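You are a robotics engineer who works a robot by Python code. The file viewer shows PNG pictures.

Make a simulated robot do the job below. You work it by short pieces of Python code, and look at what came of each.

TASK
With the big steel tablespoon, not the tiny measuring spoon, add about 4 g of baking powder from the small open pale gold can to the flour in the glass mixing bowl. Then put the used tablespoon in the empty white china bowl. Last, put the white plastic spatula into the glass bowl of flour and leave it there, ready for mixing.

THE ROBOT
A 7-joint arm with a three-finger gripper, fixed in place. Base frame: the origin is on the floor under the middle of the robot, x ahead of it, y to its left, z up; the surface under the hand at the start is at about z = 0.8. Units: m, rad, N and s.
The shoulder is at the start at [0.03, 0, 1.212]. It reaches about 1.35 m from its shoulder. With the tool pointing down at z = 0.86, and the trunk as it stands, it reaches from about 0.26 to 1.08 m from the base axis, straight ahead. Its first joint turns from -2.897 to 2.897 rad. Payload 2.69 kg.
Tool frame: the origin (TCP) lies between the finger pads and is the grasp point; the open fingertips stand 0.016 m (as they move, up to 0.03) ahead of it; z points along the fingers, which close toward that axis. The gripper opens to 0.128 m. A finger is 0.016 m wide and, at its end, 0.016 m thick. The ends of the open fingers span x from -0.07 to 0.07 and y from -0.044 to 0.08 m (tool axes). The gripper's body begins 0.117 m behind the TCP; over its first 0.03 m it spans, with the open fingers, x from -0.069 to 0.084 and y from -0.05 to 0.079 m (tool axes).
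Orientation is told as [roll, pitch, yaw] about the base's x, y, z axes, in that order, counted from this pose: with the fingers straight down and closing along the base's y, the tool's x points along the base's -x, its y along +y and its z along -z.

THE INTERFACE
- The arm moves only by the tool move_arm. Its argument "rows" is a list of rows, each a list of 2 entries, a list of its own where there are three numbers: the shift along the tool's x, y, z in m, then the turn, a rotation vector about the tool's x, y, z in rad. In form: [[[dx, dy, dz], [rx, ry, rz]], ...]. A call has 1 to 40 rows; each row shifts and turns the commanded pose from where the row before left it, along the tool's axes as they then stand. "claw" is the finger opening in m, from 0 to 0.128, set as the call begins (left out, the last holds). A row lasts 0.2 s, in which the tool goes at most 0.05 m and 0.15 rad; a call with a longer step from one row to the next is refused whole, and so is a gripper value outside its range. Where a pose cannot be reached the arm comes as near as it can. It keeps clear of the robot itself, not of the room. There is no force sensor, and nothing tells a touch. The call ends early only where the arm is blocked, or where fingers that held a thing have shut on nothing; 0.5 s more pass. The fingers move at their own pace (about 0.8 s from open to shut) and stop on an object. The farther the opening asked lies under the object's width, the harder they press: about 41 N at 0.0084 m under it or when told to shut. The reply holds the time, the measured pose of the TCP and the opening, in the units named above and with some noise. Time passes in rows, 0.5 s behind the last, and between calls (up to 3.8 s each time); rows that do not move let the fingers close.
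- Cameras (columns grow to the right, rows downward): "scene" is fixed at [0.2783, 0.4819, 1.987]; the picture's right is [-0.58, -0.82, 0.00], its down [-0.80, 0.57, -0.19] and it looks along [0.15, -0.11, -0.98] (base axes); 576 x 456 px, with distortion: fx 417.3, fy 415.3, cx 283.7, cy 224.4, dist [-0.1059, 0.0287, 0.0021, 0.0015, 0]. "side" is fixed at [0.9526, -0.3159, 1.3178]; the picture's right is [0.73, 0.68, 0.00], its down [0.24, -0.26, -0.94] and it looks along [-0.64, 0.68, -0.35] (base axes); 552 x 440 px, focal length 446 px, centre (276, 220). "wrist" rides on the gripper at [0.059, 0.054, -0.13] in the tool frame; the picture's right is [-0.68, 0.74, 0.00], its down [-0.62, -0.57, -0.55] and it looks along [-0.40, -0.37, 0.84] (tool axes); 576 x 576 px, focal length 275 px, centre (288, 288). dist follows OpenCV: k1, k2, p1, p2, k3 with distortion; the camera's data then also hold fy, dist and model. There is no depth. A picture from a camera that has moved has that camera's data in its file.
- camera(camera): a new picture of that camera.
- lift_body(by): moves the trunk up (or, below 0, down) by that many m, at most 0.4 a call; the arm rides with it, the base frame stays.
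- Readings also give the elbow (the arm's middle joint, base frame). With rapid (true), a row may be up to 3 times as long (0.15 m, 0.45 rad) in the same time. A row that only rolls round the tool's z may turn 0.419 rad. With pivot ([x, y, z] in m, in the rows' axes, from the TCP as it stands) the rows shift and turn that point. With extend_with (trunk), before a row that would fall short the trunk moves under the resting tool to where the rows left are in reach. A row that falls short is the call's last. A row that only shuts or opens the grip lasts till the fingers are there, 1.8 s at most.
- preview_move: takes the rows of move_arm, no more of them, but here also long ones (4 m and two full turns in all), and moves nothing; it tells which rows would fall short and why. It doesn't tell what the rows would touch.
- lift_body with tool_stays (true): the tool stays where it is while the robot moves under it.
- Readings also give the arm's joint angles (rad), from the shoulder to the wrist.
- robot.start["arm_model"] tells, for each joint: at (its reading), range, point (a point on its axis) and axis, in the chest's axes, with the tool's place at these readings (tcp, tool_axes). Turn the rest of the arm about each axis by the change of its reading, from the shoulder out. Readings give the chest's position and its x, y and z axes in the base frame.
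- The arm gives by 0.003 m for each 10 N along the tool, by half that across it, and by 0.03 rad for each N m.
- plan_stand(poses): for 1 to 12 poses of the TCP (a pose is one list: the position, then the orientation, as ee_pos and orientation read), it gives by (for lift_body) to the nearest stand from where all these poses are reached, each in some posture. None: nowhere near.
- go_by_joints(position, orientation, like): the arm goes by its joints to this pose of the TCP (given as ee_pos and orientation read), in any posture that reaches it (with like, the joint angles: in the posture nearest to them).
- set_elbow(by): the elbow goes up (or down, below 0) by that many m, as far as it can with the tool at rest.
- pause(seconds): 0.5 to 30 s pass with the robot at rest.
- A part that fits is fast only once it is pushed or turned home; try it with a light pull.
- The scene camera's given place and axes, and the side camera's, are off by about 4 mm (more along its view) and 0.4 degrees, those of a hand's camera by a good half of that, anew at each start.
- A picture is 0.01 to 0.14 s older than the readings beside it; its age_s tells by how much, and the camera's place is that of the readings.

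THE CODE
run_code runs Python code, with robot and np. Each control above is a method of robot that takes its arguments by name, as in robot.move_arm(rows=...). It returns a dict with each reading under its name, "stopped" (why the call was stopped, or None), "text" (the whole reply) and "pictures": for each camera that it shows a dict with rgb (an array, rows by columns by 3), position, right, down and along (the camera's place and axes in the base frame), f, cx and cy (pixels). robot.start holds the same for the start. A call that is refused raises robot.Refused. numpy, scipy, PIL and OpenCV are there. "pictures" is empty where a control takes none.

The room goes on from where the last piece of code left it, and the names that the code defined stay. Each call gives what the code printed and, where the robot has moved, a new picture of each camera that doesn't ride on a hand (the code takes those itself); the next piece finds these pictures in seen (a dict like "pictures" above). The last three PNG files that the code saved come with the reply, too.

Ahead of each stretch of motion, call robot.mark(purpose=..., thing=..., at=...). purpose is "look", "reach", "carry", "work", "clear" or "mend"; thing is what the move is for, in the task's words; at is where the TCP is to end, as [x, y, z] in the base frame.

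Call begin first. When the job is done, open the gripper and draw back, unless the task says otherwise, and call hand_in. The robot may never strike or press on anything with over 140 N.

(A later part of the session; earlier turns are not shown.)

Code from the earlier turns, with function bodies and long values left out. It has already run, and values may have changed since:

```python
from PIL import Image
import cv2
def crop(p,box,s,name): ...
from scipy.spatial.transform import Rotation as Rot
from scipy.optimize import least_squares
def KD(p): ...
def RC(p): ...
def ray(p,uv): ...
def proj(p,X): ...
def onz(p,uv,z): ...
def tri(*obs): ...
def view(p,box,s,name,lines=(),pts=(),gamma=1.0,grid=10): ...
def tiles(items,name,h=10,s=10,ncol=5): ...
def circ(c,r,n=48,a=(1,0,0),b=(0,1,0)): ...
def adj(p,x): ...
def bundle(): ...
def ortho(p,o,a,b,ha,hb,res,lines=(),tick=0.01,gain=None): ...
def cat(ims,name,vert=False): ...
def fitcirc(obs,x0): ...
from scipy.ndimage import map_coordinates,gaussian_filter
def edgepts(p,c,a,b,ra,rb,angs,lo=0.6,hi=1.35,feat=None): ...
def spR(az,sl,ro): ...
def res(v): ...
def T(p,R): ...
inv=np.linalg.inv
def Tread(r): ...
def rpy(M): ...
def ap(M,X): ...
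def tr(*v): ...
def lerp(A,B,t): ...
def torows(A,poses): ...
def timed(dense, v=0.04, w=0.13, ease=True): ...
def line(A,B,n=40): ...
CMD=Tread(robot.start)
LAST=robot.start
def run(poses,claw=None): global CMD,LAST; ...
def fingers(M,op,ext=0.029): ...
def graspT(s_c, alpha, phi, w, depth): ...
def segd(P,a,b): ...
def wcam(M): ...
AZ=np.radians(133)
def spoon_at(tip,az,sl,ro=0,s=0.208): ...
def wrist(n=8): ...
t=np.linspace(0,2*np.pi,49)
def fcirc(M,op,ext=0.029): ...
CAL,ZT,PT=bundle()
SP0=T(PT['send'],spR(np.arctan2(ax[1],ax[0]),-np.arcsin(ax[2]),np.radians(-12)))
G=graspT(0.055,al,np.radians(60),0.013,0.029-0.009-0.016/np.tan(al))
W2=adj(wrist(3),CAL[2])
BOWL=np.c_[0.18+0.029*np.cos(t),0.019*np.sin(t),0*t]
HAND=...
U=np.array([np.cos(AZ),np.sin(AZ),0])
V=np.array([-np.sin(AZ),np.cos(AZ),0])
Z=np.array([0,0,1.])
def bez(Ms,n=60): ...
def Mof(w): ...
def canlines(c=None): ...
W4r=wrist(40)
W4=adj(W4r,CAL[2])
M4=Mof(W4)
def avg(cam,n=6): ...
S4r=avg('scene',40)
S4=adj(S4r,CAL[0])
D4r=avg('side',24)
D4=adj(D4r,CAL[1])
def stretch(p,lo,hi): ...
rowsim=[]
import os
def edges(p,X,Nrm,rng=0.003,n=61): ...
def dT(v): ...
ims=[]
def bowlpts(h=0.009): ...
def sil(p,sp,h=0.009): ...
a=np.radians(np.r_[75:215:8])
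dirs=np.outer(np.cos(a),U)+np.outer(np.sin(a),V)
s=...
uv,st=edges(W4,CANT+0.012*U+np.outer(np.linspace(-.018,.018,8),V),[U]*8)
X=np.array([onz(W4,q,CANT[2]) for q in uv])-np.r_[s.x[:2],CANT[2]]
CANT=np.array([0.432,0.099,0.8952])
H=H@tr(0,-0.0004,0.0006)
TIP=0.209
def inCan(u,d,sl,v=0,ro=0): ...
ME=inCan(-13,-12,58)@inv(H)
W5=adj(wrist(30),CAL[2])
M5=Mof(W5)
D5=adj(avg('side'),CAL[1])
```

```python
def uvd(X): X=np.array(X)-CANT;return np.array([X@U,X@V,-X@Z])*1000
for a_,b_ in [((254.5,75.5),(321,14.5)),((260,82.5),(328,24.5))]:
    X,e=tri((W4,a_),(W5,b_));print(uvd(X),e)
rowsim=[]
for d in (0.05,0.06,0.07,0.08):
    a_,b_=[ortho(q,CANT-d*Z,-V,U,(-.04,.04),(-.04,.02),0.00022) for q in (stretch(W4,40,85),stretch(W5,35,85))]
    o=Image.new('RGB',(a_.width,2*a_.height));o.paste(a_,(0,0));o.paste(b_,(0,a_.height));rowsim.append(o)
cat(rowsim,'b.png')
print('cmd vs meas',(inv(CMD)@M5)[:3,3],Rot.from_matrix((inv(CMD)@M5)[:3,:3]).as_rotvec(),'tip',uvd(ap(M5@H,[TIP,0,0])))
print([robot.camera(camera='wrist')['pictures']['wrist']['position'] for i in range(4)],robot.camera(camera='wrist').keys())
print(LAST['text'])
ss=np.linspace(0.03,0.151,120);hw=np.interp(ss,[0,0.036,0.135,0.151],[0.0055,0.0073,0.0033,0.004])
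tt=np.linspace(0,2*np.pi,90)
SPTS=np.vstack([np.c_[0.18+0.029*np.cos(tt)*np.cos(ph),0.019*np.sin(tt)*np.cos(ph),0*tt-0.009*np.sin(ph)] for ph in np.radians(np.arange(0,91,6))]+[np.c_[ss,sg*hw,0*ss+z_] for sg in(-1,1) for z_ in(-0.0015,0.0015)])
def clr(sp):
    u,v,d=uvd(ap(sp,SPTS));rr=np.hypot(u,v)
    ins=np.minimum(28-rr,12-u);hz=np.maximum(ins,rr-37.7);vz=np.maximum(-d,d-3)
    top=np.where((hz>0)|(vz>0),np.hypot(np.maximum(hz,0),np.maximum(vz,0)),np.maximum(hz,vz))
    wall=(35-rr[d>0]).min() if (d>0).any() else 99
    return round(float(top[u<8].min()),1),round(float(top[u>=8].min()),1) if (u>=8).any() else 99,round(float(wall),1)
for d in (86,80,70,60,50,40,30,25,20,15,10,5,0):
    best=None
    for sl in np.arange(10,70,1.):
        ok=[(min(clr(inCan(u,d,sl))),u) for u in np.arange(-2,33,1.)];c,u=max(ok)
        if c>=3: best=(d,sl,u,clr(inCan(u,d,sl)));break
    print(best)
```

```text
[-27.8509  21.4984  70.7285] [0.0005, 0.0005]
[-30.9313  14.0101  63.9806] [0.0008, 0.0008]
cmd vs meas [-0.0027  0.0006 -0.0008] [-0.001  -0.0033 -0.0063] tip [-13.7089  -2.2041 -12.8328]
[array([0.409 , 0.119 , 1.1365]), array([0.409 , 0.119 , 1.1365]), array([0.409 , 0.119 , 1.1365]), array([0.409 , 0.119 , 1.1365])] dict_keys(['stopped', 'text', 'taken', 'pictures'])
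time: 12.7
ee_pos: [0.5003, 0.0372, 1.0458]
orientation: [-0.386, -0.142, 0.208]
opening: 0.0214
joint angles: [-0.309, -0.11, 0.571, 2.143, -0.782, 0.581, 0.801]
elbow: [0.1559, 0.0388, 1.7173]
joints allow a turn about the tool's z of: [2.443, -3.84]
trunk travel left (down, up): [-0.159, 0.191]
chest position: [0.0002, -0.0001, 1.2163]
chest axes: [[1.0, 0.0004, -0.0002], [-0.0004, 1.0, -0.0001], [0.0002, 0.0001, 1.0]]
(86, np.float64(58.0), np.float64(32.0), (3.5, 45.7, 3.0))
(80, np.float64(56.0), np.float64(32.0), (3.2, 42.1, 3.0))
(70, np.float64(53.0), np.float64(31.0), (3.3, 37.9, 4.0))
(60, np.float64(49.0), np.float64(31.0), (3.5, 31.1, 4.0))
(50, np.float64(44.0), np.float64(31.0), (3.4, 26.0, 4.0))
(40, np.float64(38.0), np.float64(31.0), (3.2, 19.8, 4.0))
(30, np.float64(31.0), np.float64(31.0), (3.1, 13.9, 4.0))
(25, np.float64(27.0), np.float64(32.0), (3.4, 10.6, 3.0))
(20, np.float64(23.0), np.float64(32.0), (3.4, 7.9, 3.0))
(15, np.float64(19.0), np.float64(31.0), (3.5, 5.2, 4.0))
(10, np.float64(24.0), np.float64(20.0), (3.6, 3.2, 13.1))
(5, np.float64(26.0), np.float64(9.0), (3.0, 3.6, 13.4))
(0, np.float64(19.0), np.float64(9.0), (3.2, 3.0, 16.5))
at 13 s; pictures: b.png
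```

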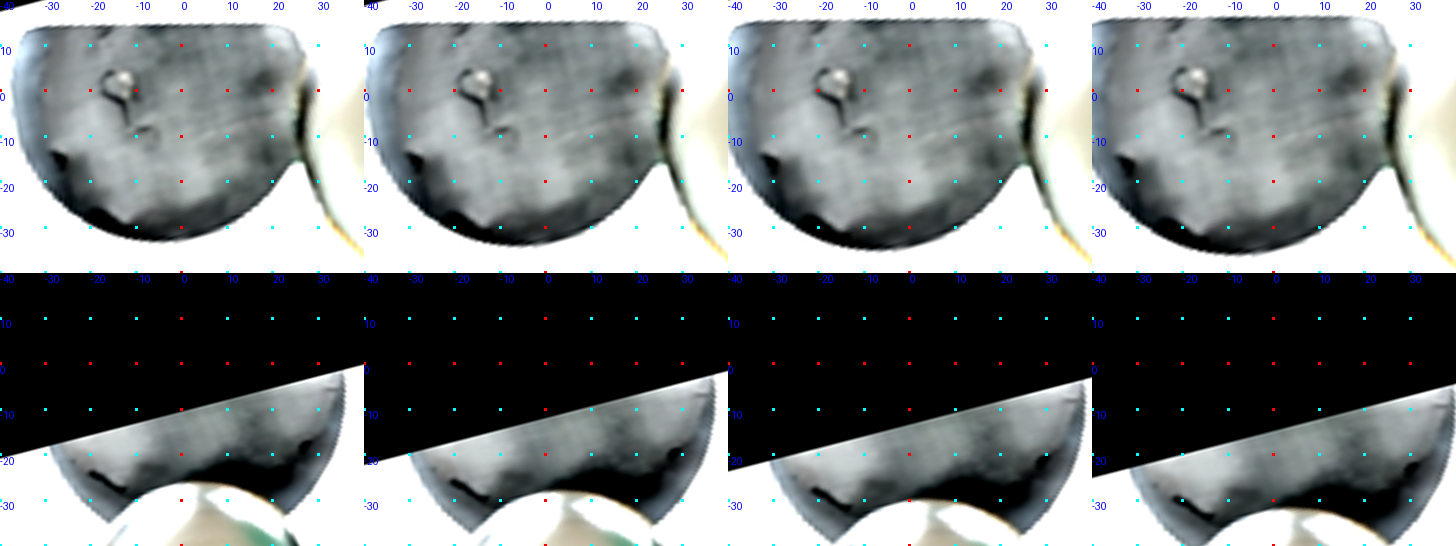

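```python
from scipy.interpolate import PchipInterpolator
def canpath(keys,n=200):
    k=np.array(keys,float);c=np.r_[0,np.cumsum(np.linalg.norm(np.diff(k,axis=0),axis=1))]
    return [inCan(*x)@inv(H) for x in PchipInterpolator(c,k)(np.linspace(0,c[-1],n))]
def blendin(path,start,n=25):
    E_=start@inv(path[0]);return [lerp(E_@m,m,min(1,i/n)) for i,m in enumerate(path)]
CMD=lerp(M5,Tread(LAST),0.4)
K1=[(-13,-12,58),(-6,5,66),(-5,28,74),(-7,50,79),(-8,66,80),(-4,80,78),(6,85,72.5),(18,85,65.5),(29,82,59),(30,70,54.5),(30,60,50.5),(30,50,45.5),(30,40,39.5),(30,30,32.5),(29.5,21,26)]
ps=timed(blendin(canpath(K1),CMD),v=0.011,w=0.055)
for m in ps: print(uvd(ap(m@H,[TIP,0,0])).round(1),clr(m@H),round(min(f[0][2] for f in fingers(m,0.0214))-CANT[2],3))
print(len(ps),robot.preview_move(rows=torows(CMD,ps))['text'])
```

```text
[-12.3  -2.  -10.7] (15.0, 99, 99.0) 0.117
[-10.   -1.6  -6.7] (13.4, 99, 99.0) 0.115
[-7.2 -1.  -0.1] (11.1, 99, 25.6) 0.112
[-5.8 -0.3  7.6] (8.2, 99, 17.3) 0.108
[-5.3 -0.  16. ] (5.7, 99, 13.4) 0.102
[-5.  -0.  25.2] (4.0, 99, 11.3) 0.096
[-5.4  0.  35.1] (3.6, 99, 10.7) 0.088
[-6.6 -0.  45.6] (4.2, 99, 10.8) 0.079
[-7.5  0.  56.7] (6.3, 99, 10.7) 0.068
[-7.9 -0.  67.6] (6.2, 99, 10.6) 0.058
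[-5.2 -0.  77.8] (5.2, 99, 11.9) 0.047
[ 0.4  0.  83.4] (5.0, 99, 12.2) 0.039
[ 6. -0. 85.] (5.0, 99, 12.3) 0.035
[11.3 -0.  85. ] (5.1, 74.3, 12.8) 0.032
[16.6 -0.  85. ] (4.9, 63.4, 12.7) 0.029
[22.4 -0.  84.6] (5.1, 54.4, 12.0) 0.026
[28.  -0.  82.9] (5.4, 46.6, 7.0) 0.024
[29.6 -0.  78. ] (4.1, 42.8, 5.4) 0.025
[30.   0.  68.5] (4.8, 36.1, 5.0) 0.03
[30.   0.  60.7] (4.9, 31.1, 5.0) 0.033
[30.   0.  54.2] (4.8, 27.4, 5.0) 0.035
[30.  -0.  48.4] (4.6, 24.2, 5.0) 0.036
[30.  -0.  43.2] (4.5, 21.5, 5.0) 0.035
[30.  -0.  38.3] (4.3, 19.1, 5.0) 0.035
[30.  -0.  33.9] (4.2, 16.0, 5.0) 0.033
[30.  -0.  29.6] (4.3, 13.8, 5.0) 0.03
[29.8  0.  25.3] (4.4, 11.0, 5.2) 0.026
[29.6 -0.  22.4] (4.6, 9.5, 5.4) 0.024
[29.5 -0.  21. ] (4.7, 8.6, 5.5) 0.022
29 every row is in reach
at 13 s; pictures: scene, side
```

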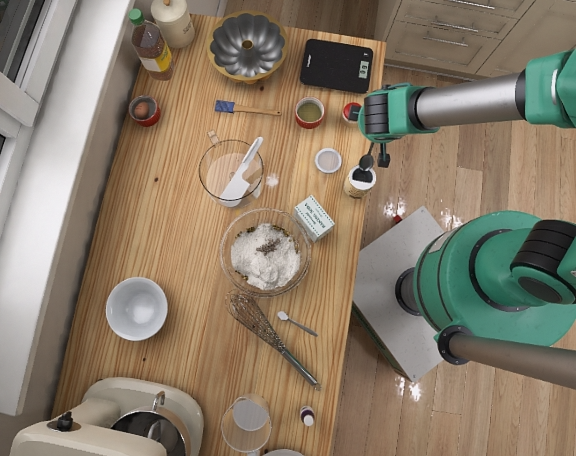

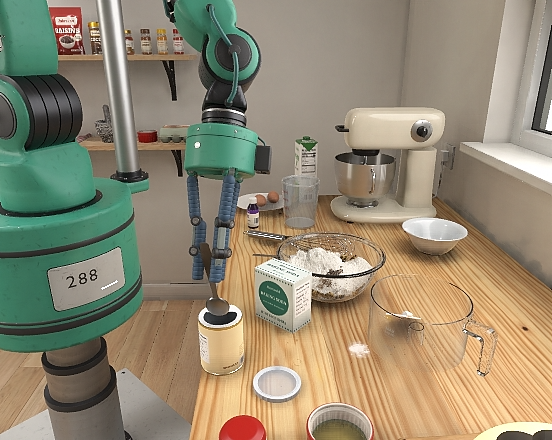

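```python
robot.mark(purpose='work',thing='scoop baking powder from the can with the tablespoon',at=ps[-1][:3,3].tolist())
r=run(ps)
W6=adj(wrist(20),CAL[2]);M6=Mof(W6);D6=adj(avg('side'),CAL[1])
print('tip',uvd(ap(M6@H,[TIP,0,0])),clr(M6@H))
view(W6,(250,0,420,190),5.5,'a.png',lines=[ap(M6@H,BOWL),ap(M6@H,HAND)]+canlines())
view(W6,(270,30,400,170),7,'b.png',gamma=0.6)
view(D6,(175,270,275,385),8,'c.png',lines=[ap(M6@H,HAND)]+canlines())
```

```text
t 19.1 pos [0.5092, 0.022, 0.9476] open 0.0217 err mm [1.719  0.5477 2.1796] rad [-0.0006  0.0029  0.0019] 
q [-0.01, 0.3, 0.344, 2.087, 0.108, 0.583, -0.281] elbow [0.3143, 0.0053, 1.6712]
tip [30.4114  0.5073 21.0318] (4.9, 8.1, 4.6)
at 19 s; pictures: scene, side, a.png, b.png, c.png
```

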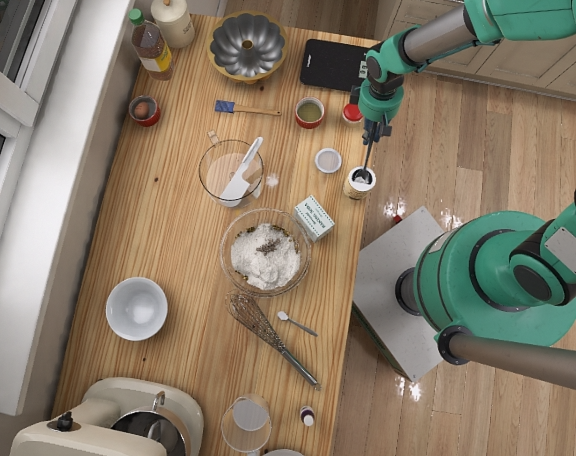

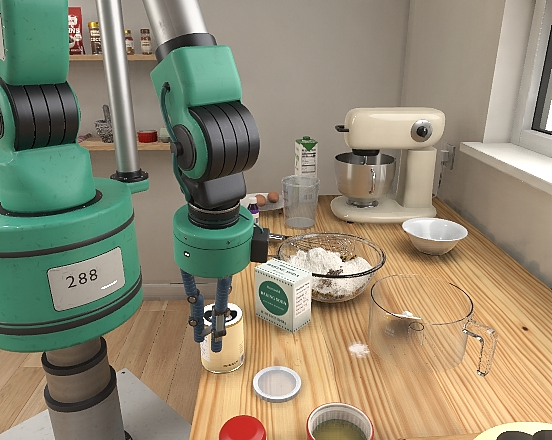

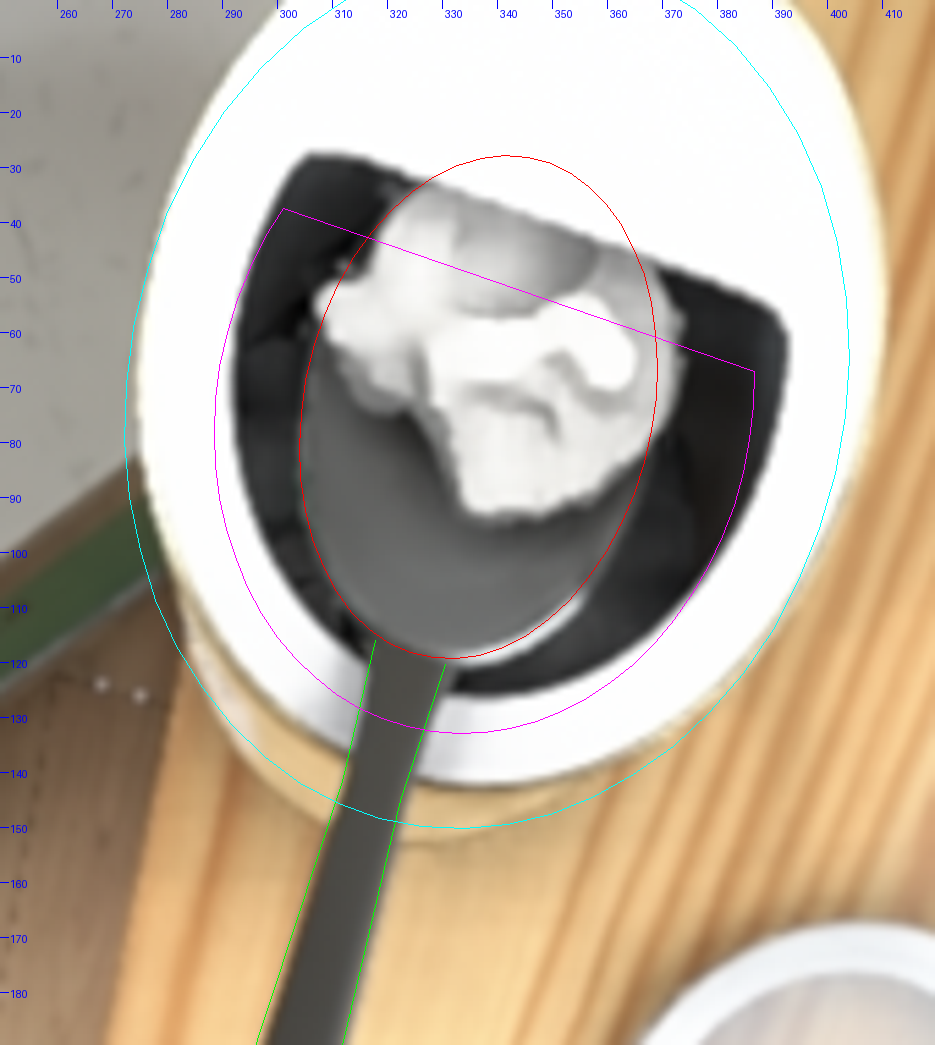

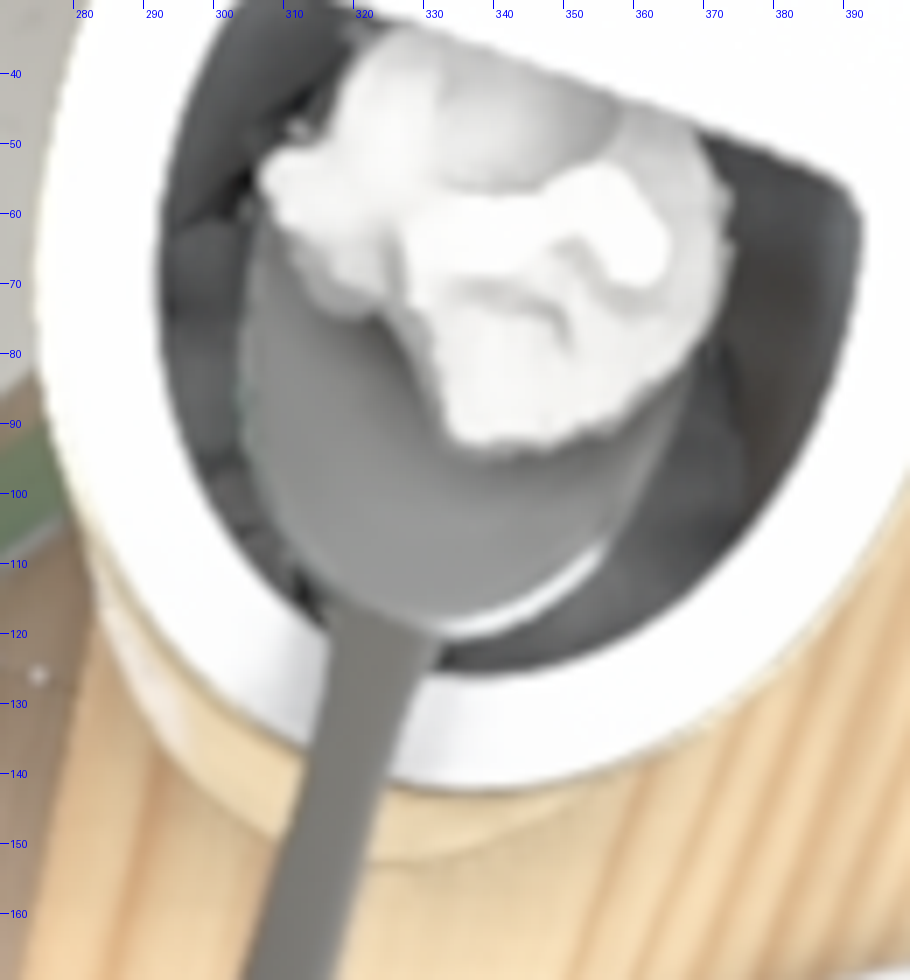

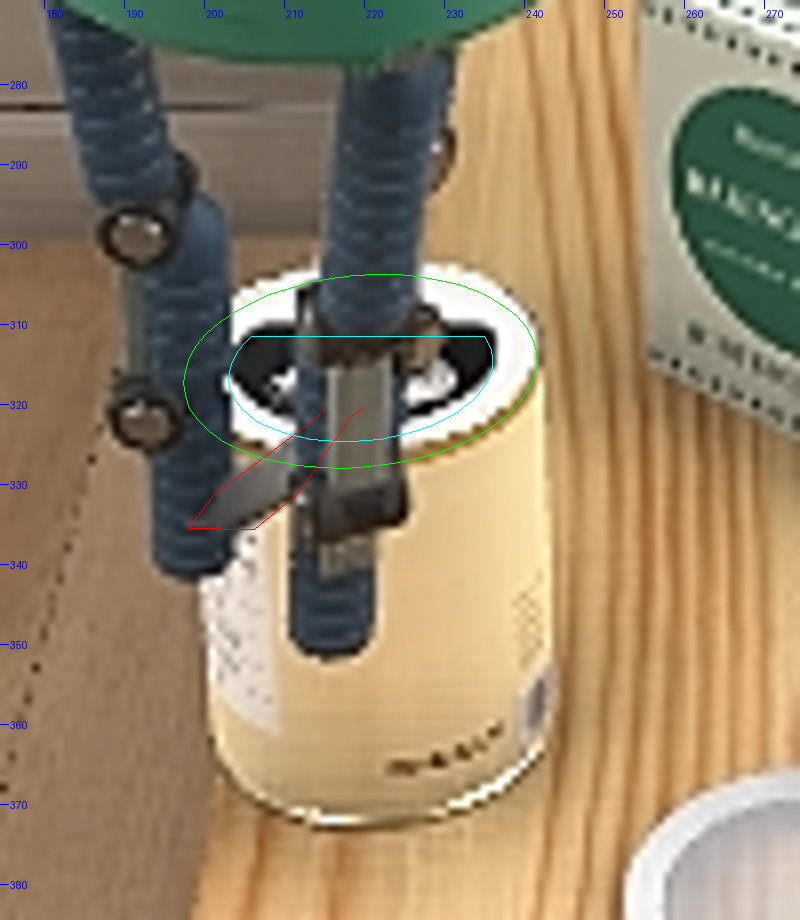

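```python
CANT0=CANT.copy()
def fitcan(w,c0,angs):
    a=np.radians(angs);dirs=np.outer(np.cos(a),U)+np.outer(np.sin(a),V);out=[]
    for rr in (0.028,0.0375):
        uv,st=edges(w,c0+rr*dirs,dirs)
        X=np.array([onz(w,q,c0[2]) for q in uv]);s=least_squares(lambda v:np.linalg.norm(X[:,:2]-v[:2],axis=1)-v[2],[*c0[:2],rr],loss='soft_l1',f_scale=0.0003);print(s.x,np.std(s.fun));out.append(s.x)
    c=np.r_[out[0][:2],c0[2]]
    uv,st=edges(w,c+0.012*U+np.outer([-.021,-.019,.019,.021],V),[U]*4);X=np.array([onz(w,q,c0[2]) for q in uv])-c;print(X@U,X@V)
    return c
c=fitcan(W6,CANT+0.004*U,np.r_[75:165:8,200:290:8]);print(uvd(c))
CANT=c
S6=adj(avg('scene',16),CAL[0])
view(S6,(340,150,385,202),18,'a.png',lines=[ap(M6@H,BOWL)]+canlines(),grid=5)
sp=M6@H
cat([ortho(p,sp[:3,3],sp[:3,0],sp[:3,1],(.14,.22),(-.03,.03),0.00012,lines=[BOWL[:,:2]]) for p in (W6,S6)],'b.png')
print(uvd(ap(sp,[TIP,0,0])),clr(sp))
K2=[(26,21,26),(23,21,30),(17,18,34),(10,12,36),(4,6,35),(0,0,32),(-1,-8,25),(1,-17,14),(4,-24,4)]
for k in K2: print(k,clr(inCan(*k)))
```

```text
[0.4297 0.1031 0.0285] 0.0006253505700078973
[0.4289 0.1032 0.0378] 0.0005898158568189194
[0.013  0.013  0.0132 0.013 ] [-0.021 -0.019  0.019  0.021]
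[ 4.6143 -1.1192  0.    ]
[25.797   1.6265 21.0318] (1.8, 10.3, 9.1)
(26, 21, 26) (2.3, 10.2, 9.0)
(23, 21, 30) (2.8, 10.3, 10.7)
(17, 18, 34) (3.2, 10.0, 11.6)
(10, 12, 36) (4.0, 8.7, 13.1)
(4, 6, 35) (4.4, 99, 15.1)
(0, 0, 32) (6.0, 99, 22.2)
(-1, -8, 25) (10.0, 99, 99.0)
(1, -17, 14) (14.7, 99, 99.0)
(4, -24, 4) (17.2, 99, 99.0)
at 19 s; pictures: a.png, b.png
```

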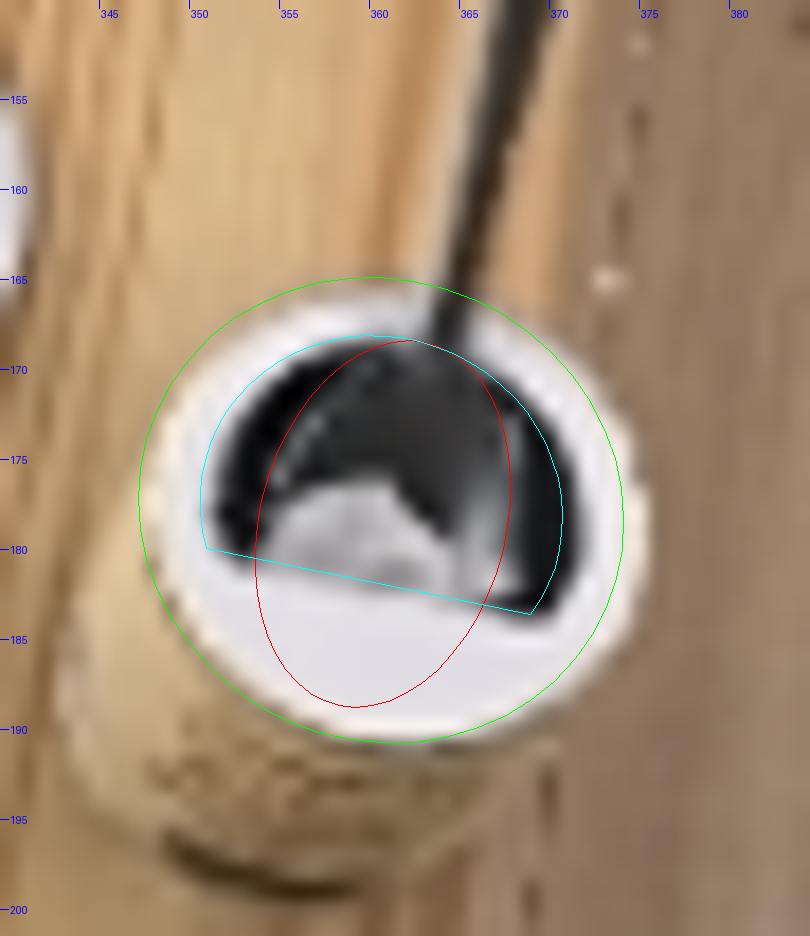

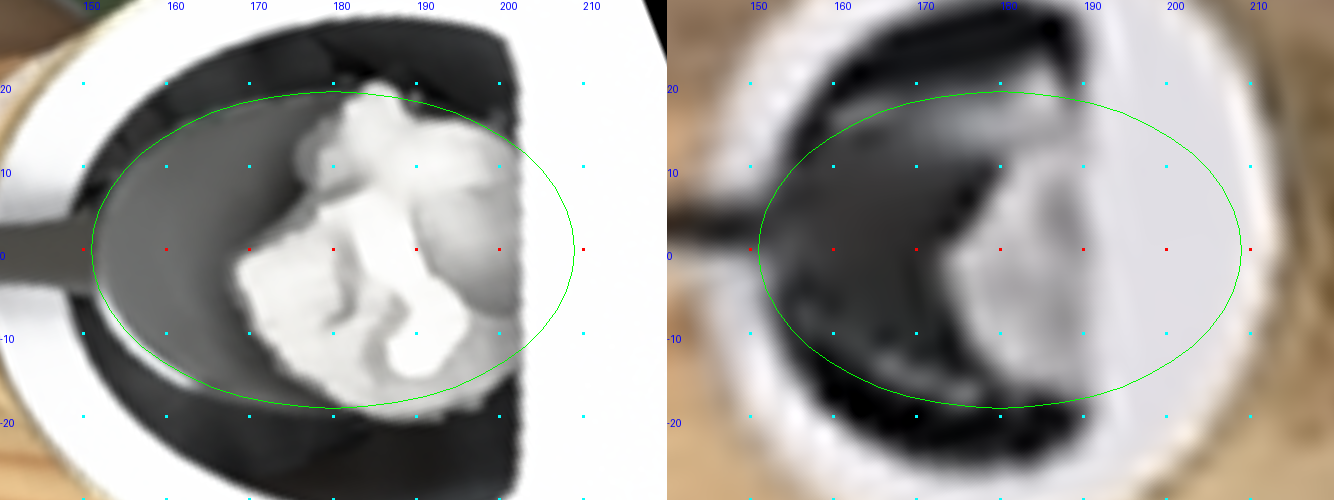

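```python
CMD=lerp(M6,Tread(LAST),0.3)
K2=[(25.8,21,26),(25,21,30),(18.5,17.5,34),(11,12,36),(5,6,35),(1,0,31),(2,-8,24),(9,-16,15),(20,-22,8)]
ps=timed(blendin(canpath(K2),CMD),v=0.008,w=0.05)
print([clr(m@H) for m in ps],len(ps))
robot.mark(purpose='work',thing='lift the spoonful of baking powder out of the can',at=ps[-1][:3,3].tolist())
r=run(ps)
W7=adj(wrist(24),CAL[2]);M7=Mof(W7);D7=adj(avg('side',12),CAL[1]);S7=adj(avg('scene',16),CAL[0])
sp=M7@H;print('tip',uvd(ap(sp,[TIP,0,0])))
view(W7,(250,0,420,190),5.5,'a.png',lines=[ap(sp,BOWL),ap(sp,HAND)]+canlines())
cat([ortho(p,sp[:3,3],sp[:3,0],sp[:3,1],(.14,.22),(-.03,.03),0.00012,lines=[BOWL[:,:2]]) for p in (W7,S7)],'b.png')
view(D7,(175,270,275,385),8,'c.png',lines=[ap(sp,BOWL)])
```

```text
[(2.5, 10.4, 8.9), (3.6, 9.8, 9.3), (4.7, 9.0, 10.9), (4.7, 8.7, 13.3), (4.6, 8.3, 13.4), (4.7, 7.7, 14.2), (5.1, 99, 16.4), (5.4, 99, 19.0), (7.0, 99, 28.5), (8.8, 99, 99.0), (10.5, 99, 99.0), (12.1, 99, 99.0), (13.8, 99, 99.0), (14.2, 99, 99.0), (15.1, 15.3, 99.0), (16.2, 16.0, 99.0), (16.7, 16.6, 99.0), (17.2, 16.9, 99.0)] 18
t 23.1 pos [0.5266, 0.0067, 0.9448] open 0.021 err mm [-0.089  -0.3924  0.539 ] rad [ 0.0061 -0.0048 -0.0052] 
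q [0.117, 0.443, 0.316, 1.932, 0.297, 0.888, -0.572] elbow [0.3689, -0.0424, 1.6327]
tip [ 17.9065   0.4991 -19.9683]
at 23 s; pictures: scene, side, a.png, b.png, c.png
```

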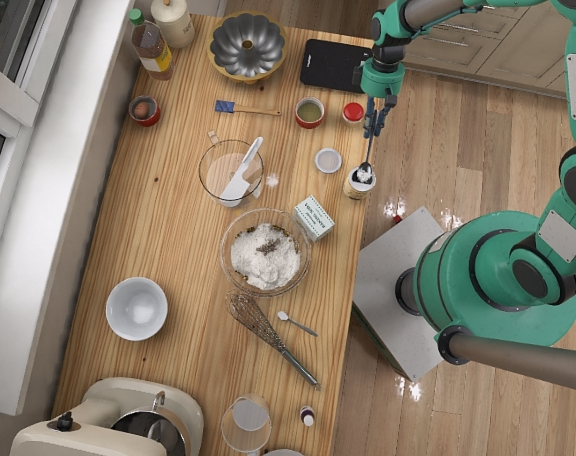

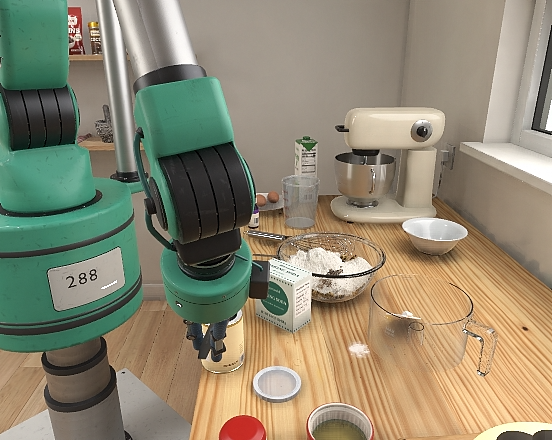

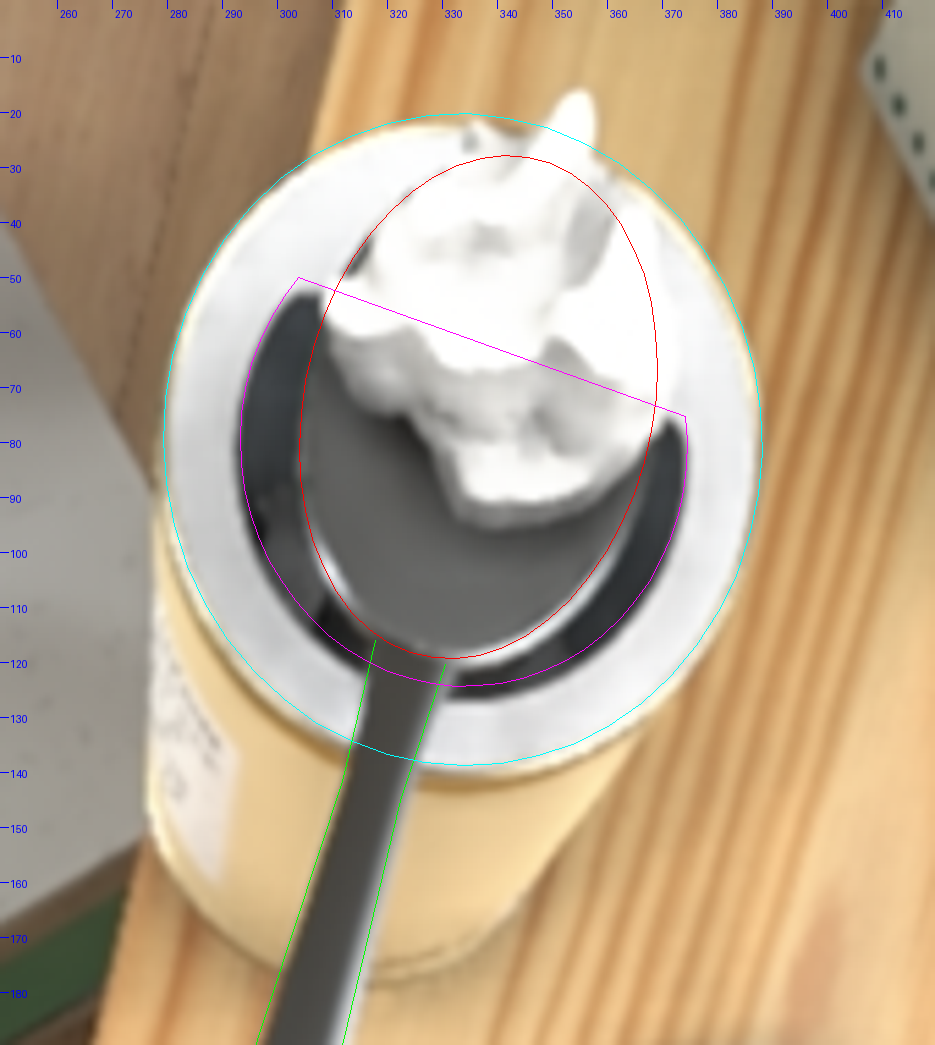

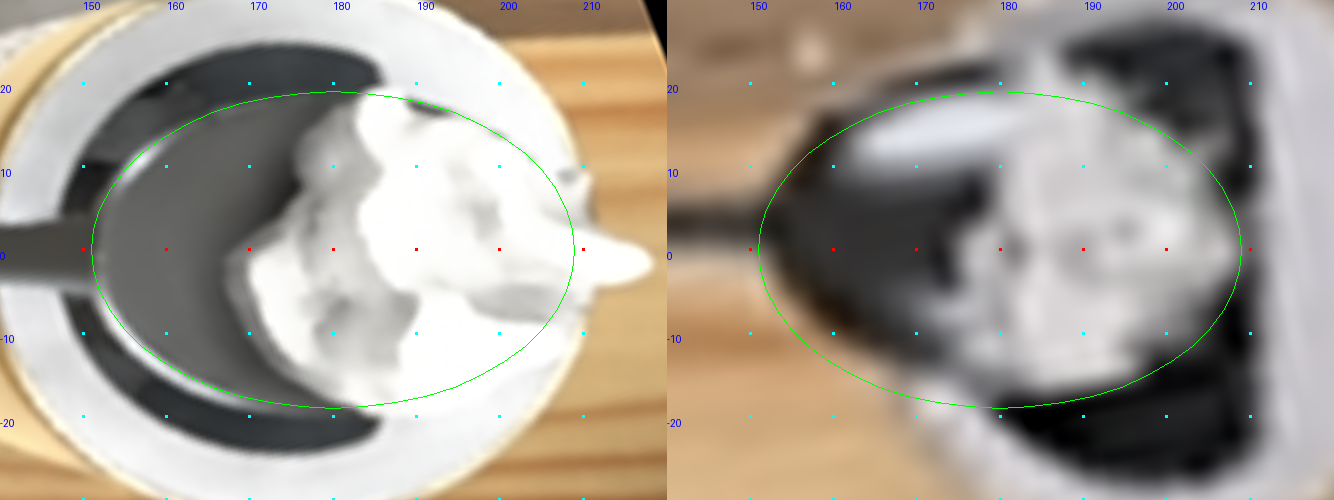

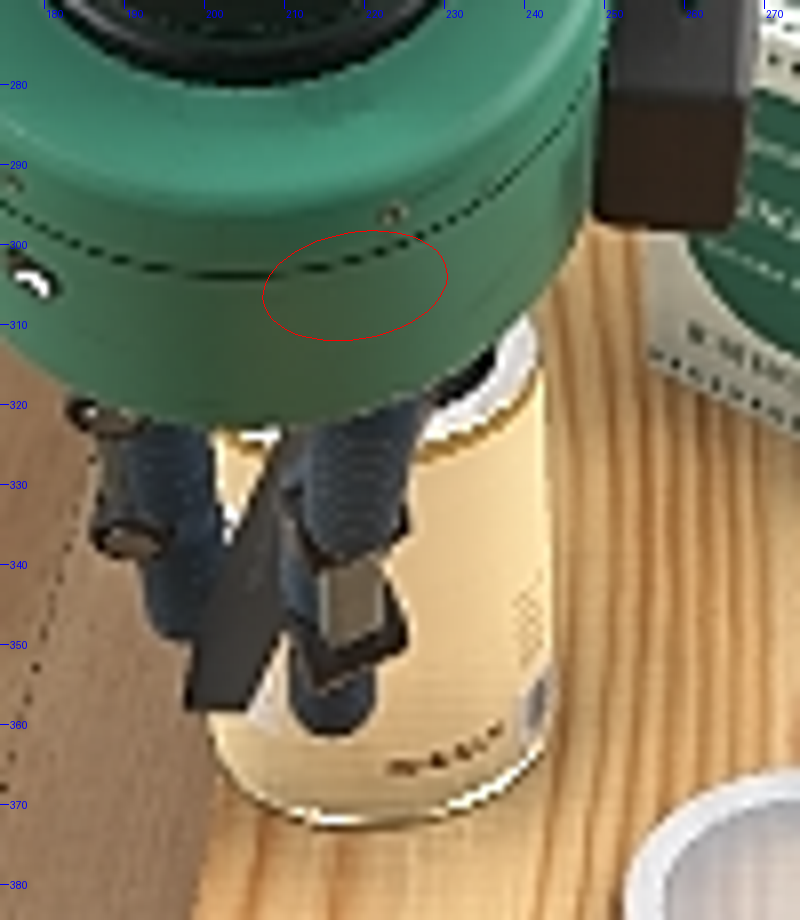

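```python
CMD=lerp(M7,Tread(LAST),0.5)
def spline(A,B,s=0.185,n=40):
    P_=H@tr(s,0,0);return [m@inv(P_) for m in line(A@P_,B@P_,n)]
MB=spoon_at(CANT-0.008*U+0.04*Z,np.radians(92),np.radians(16),np.radians(-4),0.192)@inv(H)
ps=timed(spline(CMD,MB),v=0.016,w=0.1)
pv=robot.preview_move(rows=torows(CMD,ps))['text'];print(len(ps),pv)
if 'every row' in pv:
    robot.mark(purpose='carry',thing='spoonful of baking powder',at=MB[:3,3].tolist())
    r=run(ps)
    W8=adj(wrist(30),CAL[2]);M8=Mof(W8);D8=adj(avg('side',24),CAL[1]);S8=adj(avg('scene',24),CAL[0])
    sp=M8@H
    view(W8,(285,5,390,130),8,'a.png',gamma=2.5)
    cat([ortho(p,sp[:3,3],sp[:3,0],sp[:3,1],(.14,.225),(-.03,.03),0.00012,lines=[BOWL[:,:2]]) for p in (W8,S8)],'b.png')
    view(D8,(192,272,242,312),22,'c.png',lines=[ap(sp,BOWL),sil(D8,sp)],grid=5)
```

```text
10 every row is in reach
t 25.5 pos [0.4406, -0.0377, 0.9818] open 0.021 err mm [ 3.5667 -2.0719 -1.1671] rad [0.0022 0.0046 0.0019] 
q [0.293, 0.143, 0.384, 2.244, 0.569, 0.585, -0.325] elbow [0.2373, -0.0648, 1.7053]
at 26 s; pictures: scene, side, a.png, b.png, c.png
```

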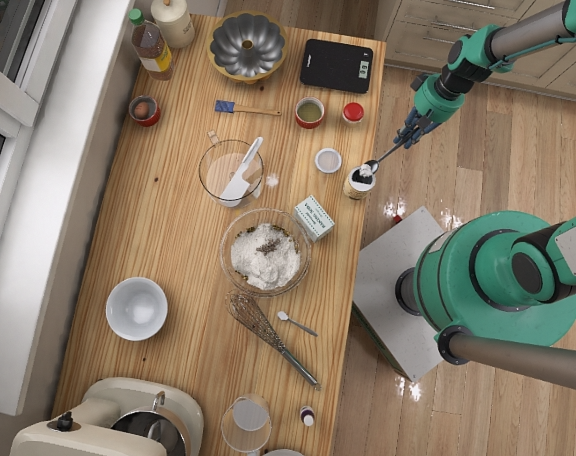

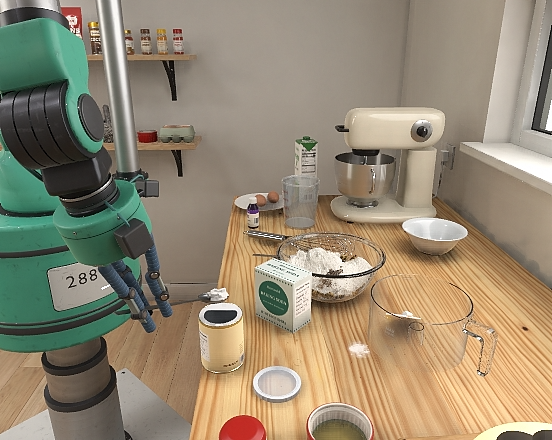

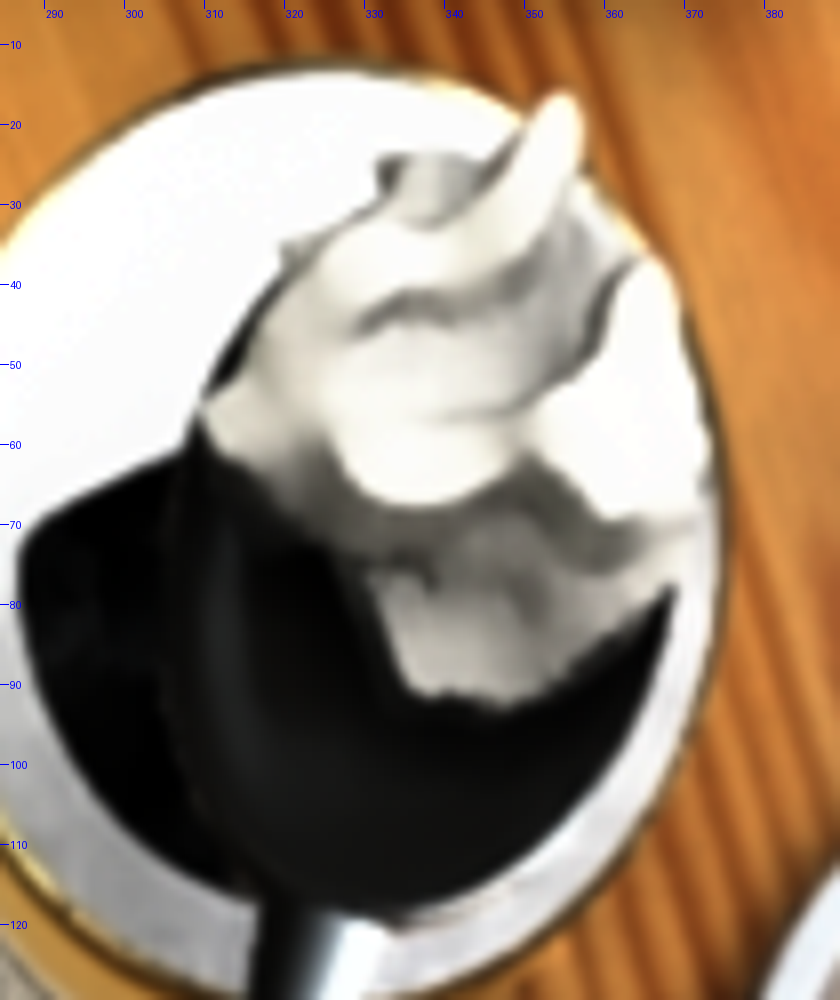

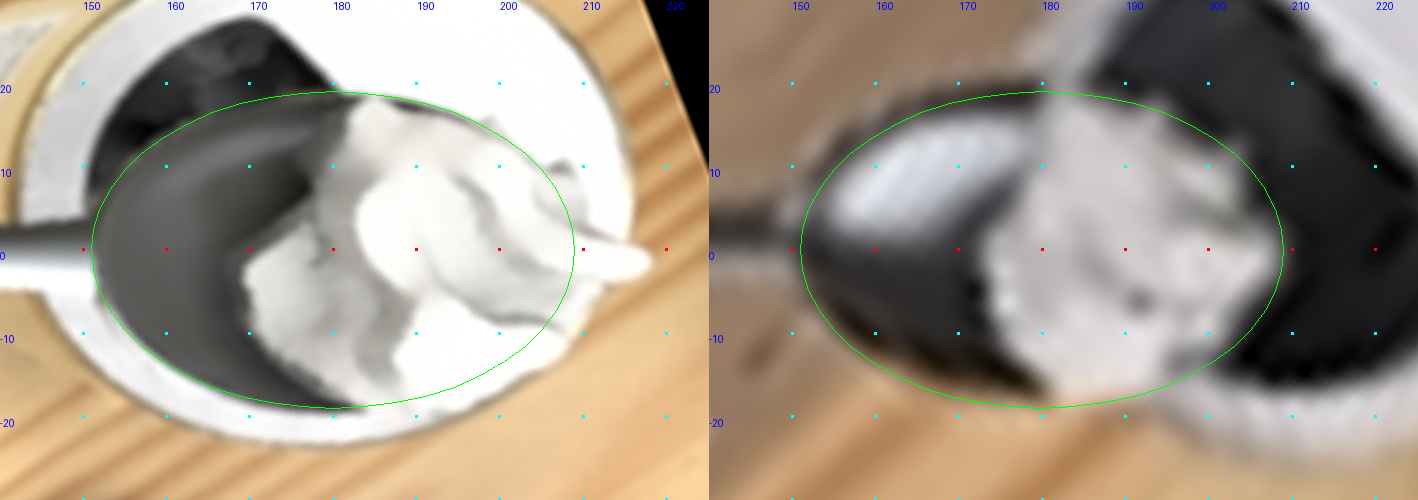

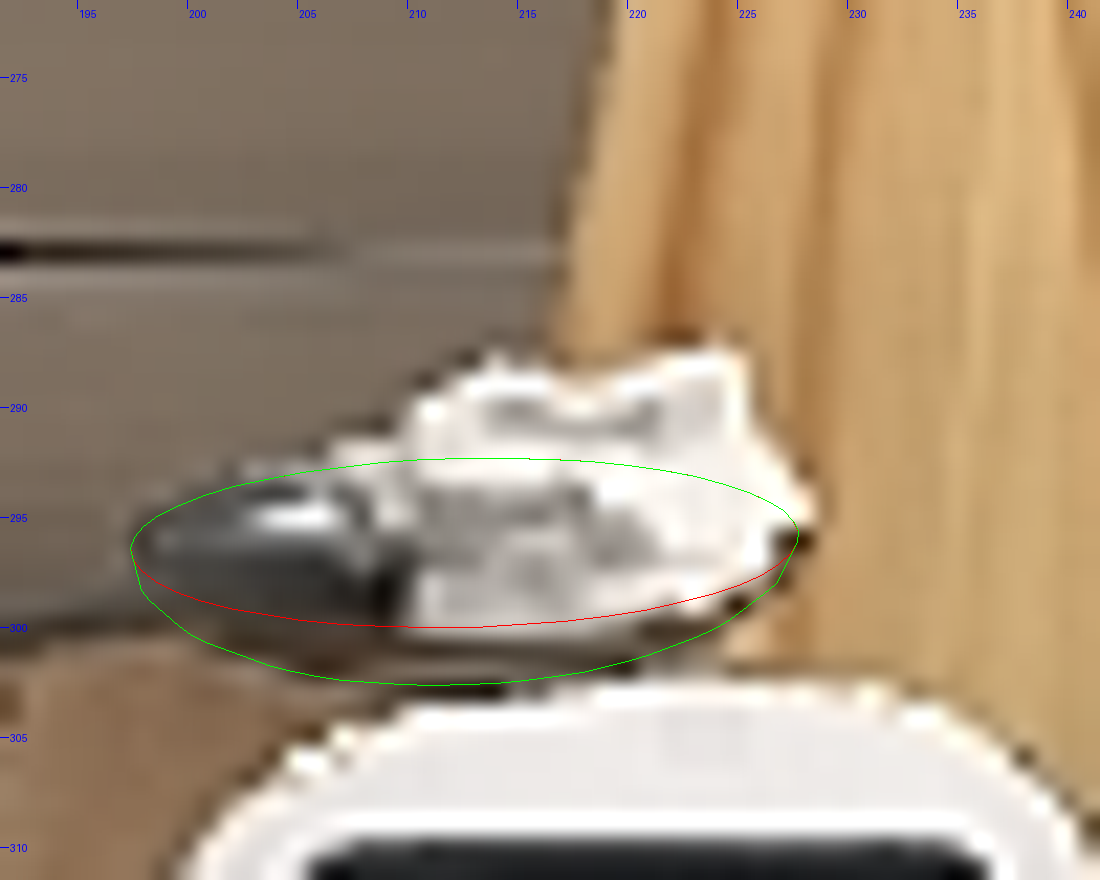

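```python
sp=M8@H;isp=inv(sp);FP=[]
for n_,a_,b_ in [('spike',(355,17.5),(224,287.8)),('rpeak',(365,37.5),(224,292)),('lshoulder',(327,35),(213.5,288.3)),('saddle',(338,33.5),(218,289)),('ridgebase',(337,43),(215,290.3)),('centre',(336,67),(212,293.5)),('right',(361,69),(220.5,295.3)),('notch',(350,60.5),(218,293)),('low',(341,91),(210,298)),('left',(311,57),(207.5,292))]:
    X,e=tri((W8,a_),(D8,b_));x=ap(isp,X)*1000;FP.append(x);print(n_,x.round(1),e)
from scipy.interpolate import griddata
def floor(s_,y_,h=7.): return -h*np.sqrt(np.clip(1-((s_-180)/27.7)**2-(y_/17.7)**2,0,1))
B=[(180+28.5*np.cos(a),18.5*np.sin(a),0) for a in np.radians(np.arange(-88,86,8))]+[(s_,y_,floor(s_,y_)) for s_,y_ in[(181,13),(182,7),(176,3),(174,-1),(175,-8),(177,-14)]]
Pn=np.vstack([FP,B]);gs,gy=np.meshgrid(np.arange(150,212,.5),np.arange(-20,20,.5))
top=griddata(Pn[:,:2],Pn[:,2],(gs,gy),method='linear')
for h in(6,7,8): print(h,'ml',np.nansum(np.clip(top-floor(gs,gy,h),0,None))*.25/1000)
print('above rim',np.nansum(np.clip(top,0,None))*.25/1000,'area',np.isfinite(top).sum()*.25)
view(D8,(192,278,237,308),24,'c.png',gamma=2.5,grid=5)
view(stretch(W6,10,70),(280,20,400,135),8,'a.png')
view(stretch(W8,200,256),(285,5,390,130),8,'b.png')
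```

```text
spike [203.2  -0.7  11.8] [0.0005, 0.0005]
rpeak [196.7  -9.2   8.2] [0.0013, 0.0013]
lshoulder [190.9  11.6   9. ] [0.0004, 0.0004]
saddle [195.2   5.7   8.5] [0.0002, 0.0002]
ridgebase [189.1   5.2   7.8] [0.0008, 0.0008]
centre [179.3   1.7   4.2] [0.0003, 0.0003]
right [184.  -13.    4.2] [0.0003, 0.0003]
notch [185.2  -5.3   5.8] [0.0004, 0.0004]
low [169.8  -5.   -0.2] [0.0006, 0.0006]
left [182.9  17.2   1.7] [0.0002, 0.0002]
6 ml 7.264879296336487
7 ml 7.890345201647969
8 ml 8.537727344106461
above rim 3.9916986270031893 area 965.25
at 26 s; pictures: c.png, a.png, b.png
```

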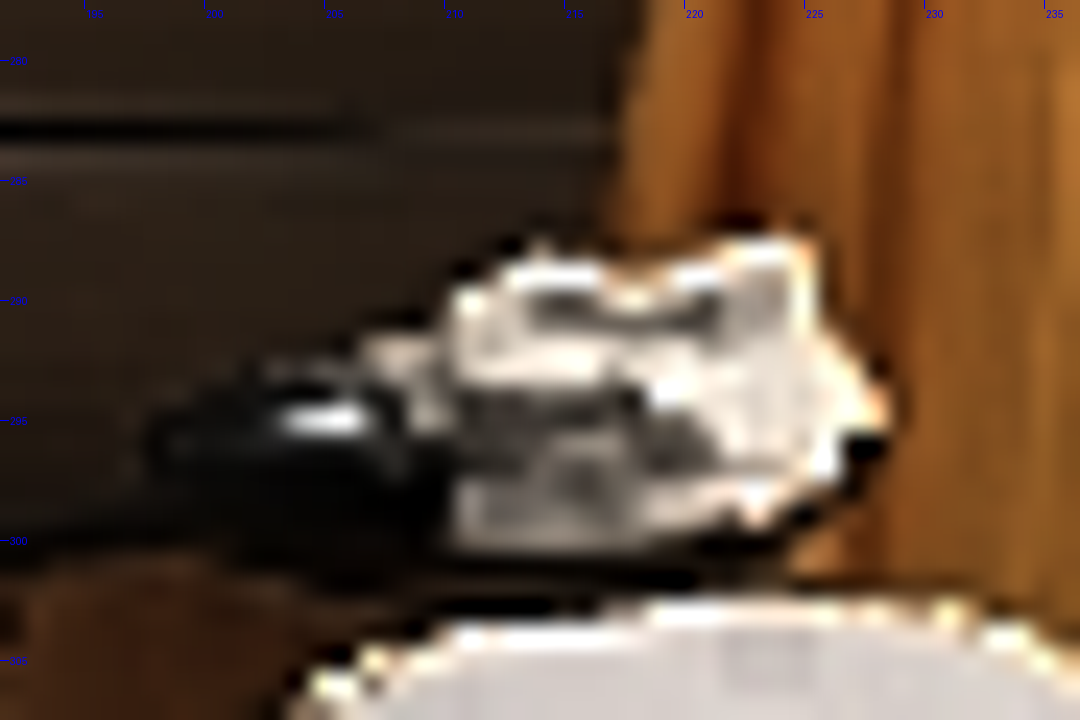

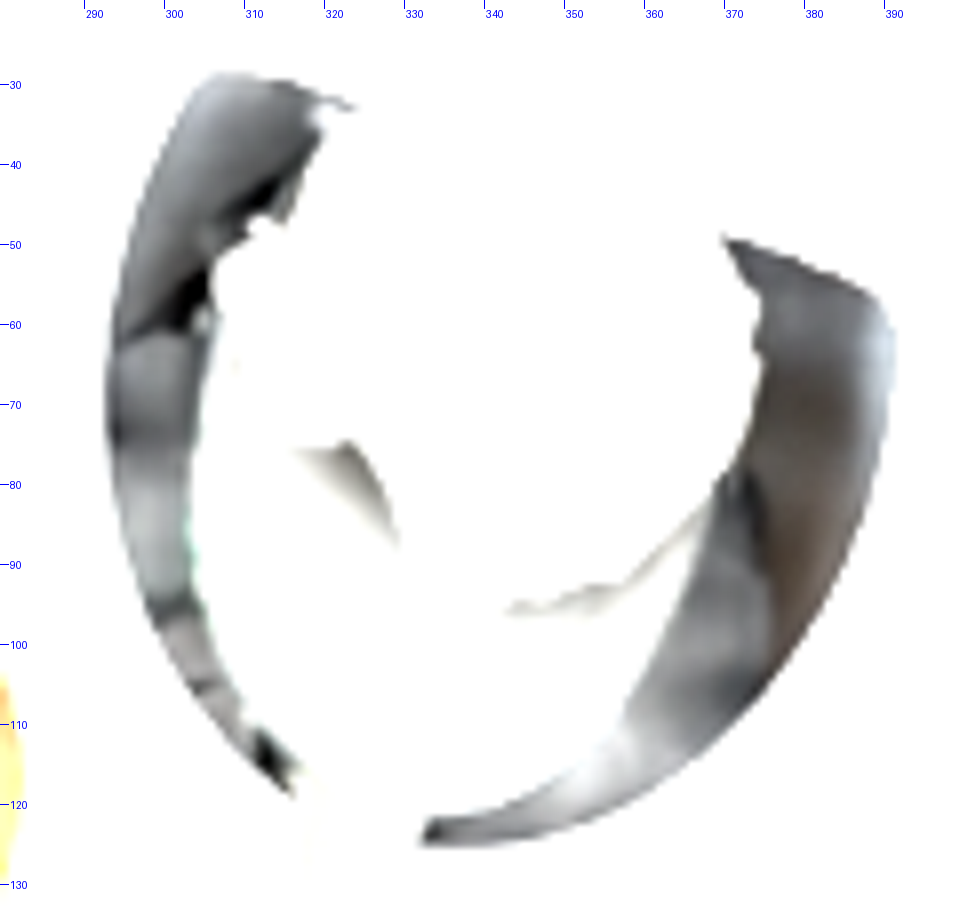

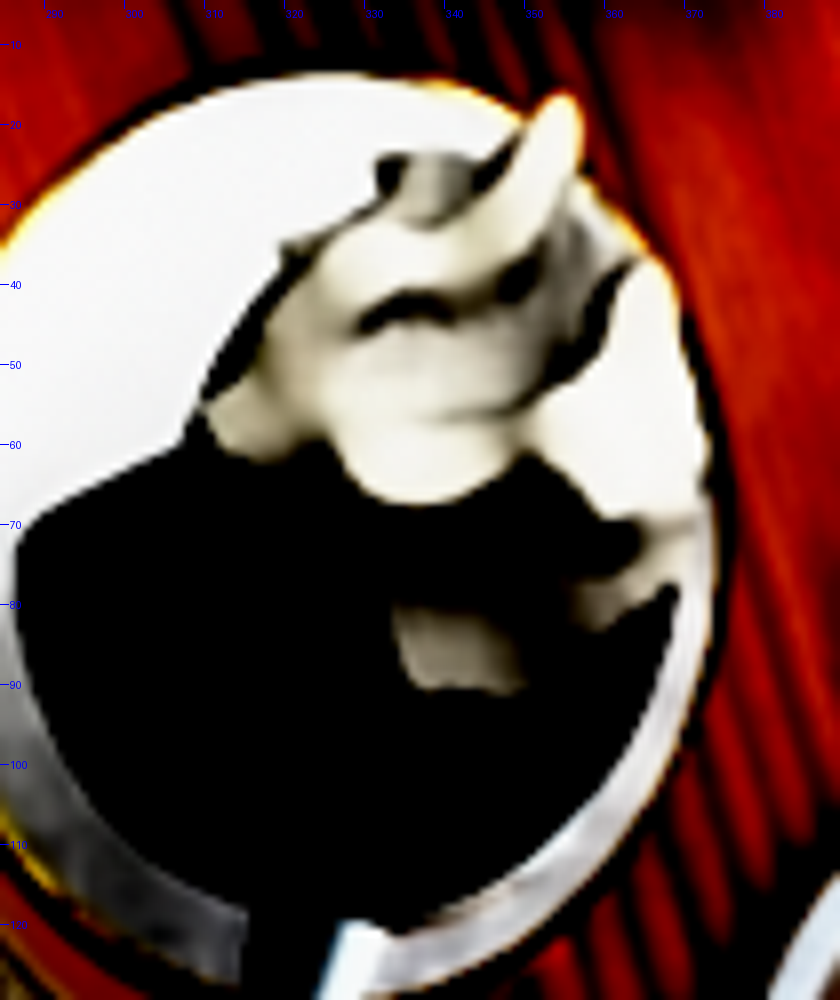

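```python
CMD=lerp(M8,Tread(LAST),0.5)
def overcan(sl,d=2): return spoon_at(CANT-0.007*U-0.002*V-d*1e-3*Z,np.radians(98),np.radians(sl),0,TIP)@inv(H)
ps=timed(spline(CMD,overcan(47),TIP),v=0.014,w=0.07)
print([clr(m@H) for m in ps],clr(overcan(60)@H))
robot.mark(purpose='work',thing='tip the excess baking powder back into the can',at=ps[-1][:3,3].tolist())
r=run(ps)
def lookspoon():
    w=adj(wrist(16),CAL[2]);m=Mof(w);d=adj(avg('side',12),CAL[1]);s_=adj(avg('scene',12),CAL[0]);sp=m@H
    view(w,(280,0,400,130),7,'a.png',gamma=1.8)
    cat([ortho(p,sp[:3,3],sp[:3,0],sp[:3,1],(.14,.225),(-.03,.03),0.00014,lines=[BOWL[:,:2]]) for p in (w,s_)],'b.png')
    c=proj(d,ap(sp,[0.18,0,0]))[0].round().astype(int)
    view(d,(c[0]-25,c[1]-22,c[0]+25,c[1]+22),18,'c.png',lines=[ap(sp,BOWL)],grid=5,gamma=1.6)
    return w,m,d,s_
W9,M9,D9,S9=lookspoon()
```

```text
[(32.7, 34.3, 99.0), (30.2, 99, 99.0), (26.5, 99, 99.0), (23.0, 99, 99.0), (19.8, 99, 99.0), (17.3, 99, 99.0), (13.5, 99, 99.0), (9.4, 99, 99.0), (6.8, 99, 20.3), (5.4, 99, 16.6)] (7.8, 99, 19.2)
t 28.0 pos [0.456, -0.0032, 1.0133] open 0.0209 err mm [-0.5273 -0.1629  0.4265] rad [-0.0054 -0.0017  0.0022] 
q [-0.126, 0.105, 0.309, 2.272, -0.386, 0.567, 0.892] elbow [0.2076, 0.0232, 1.7249]
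at 28 s; pictures: scene, side, a.png, b.png, c.png
```

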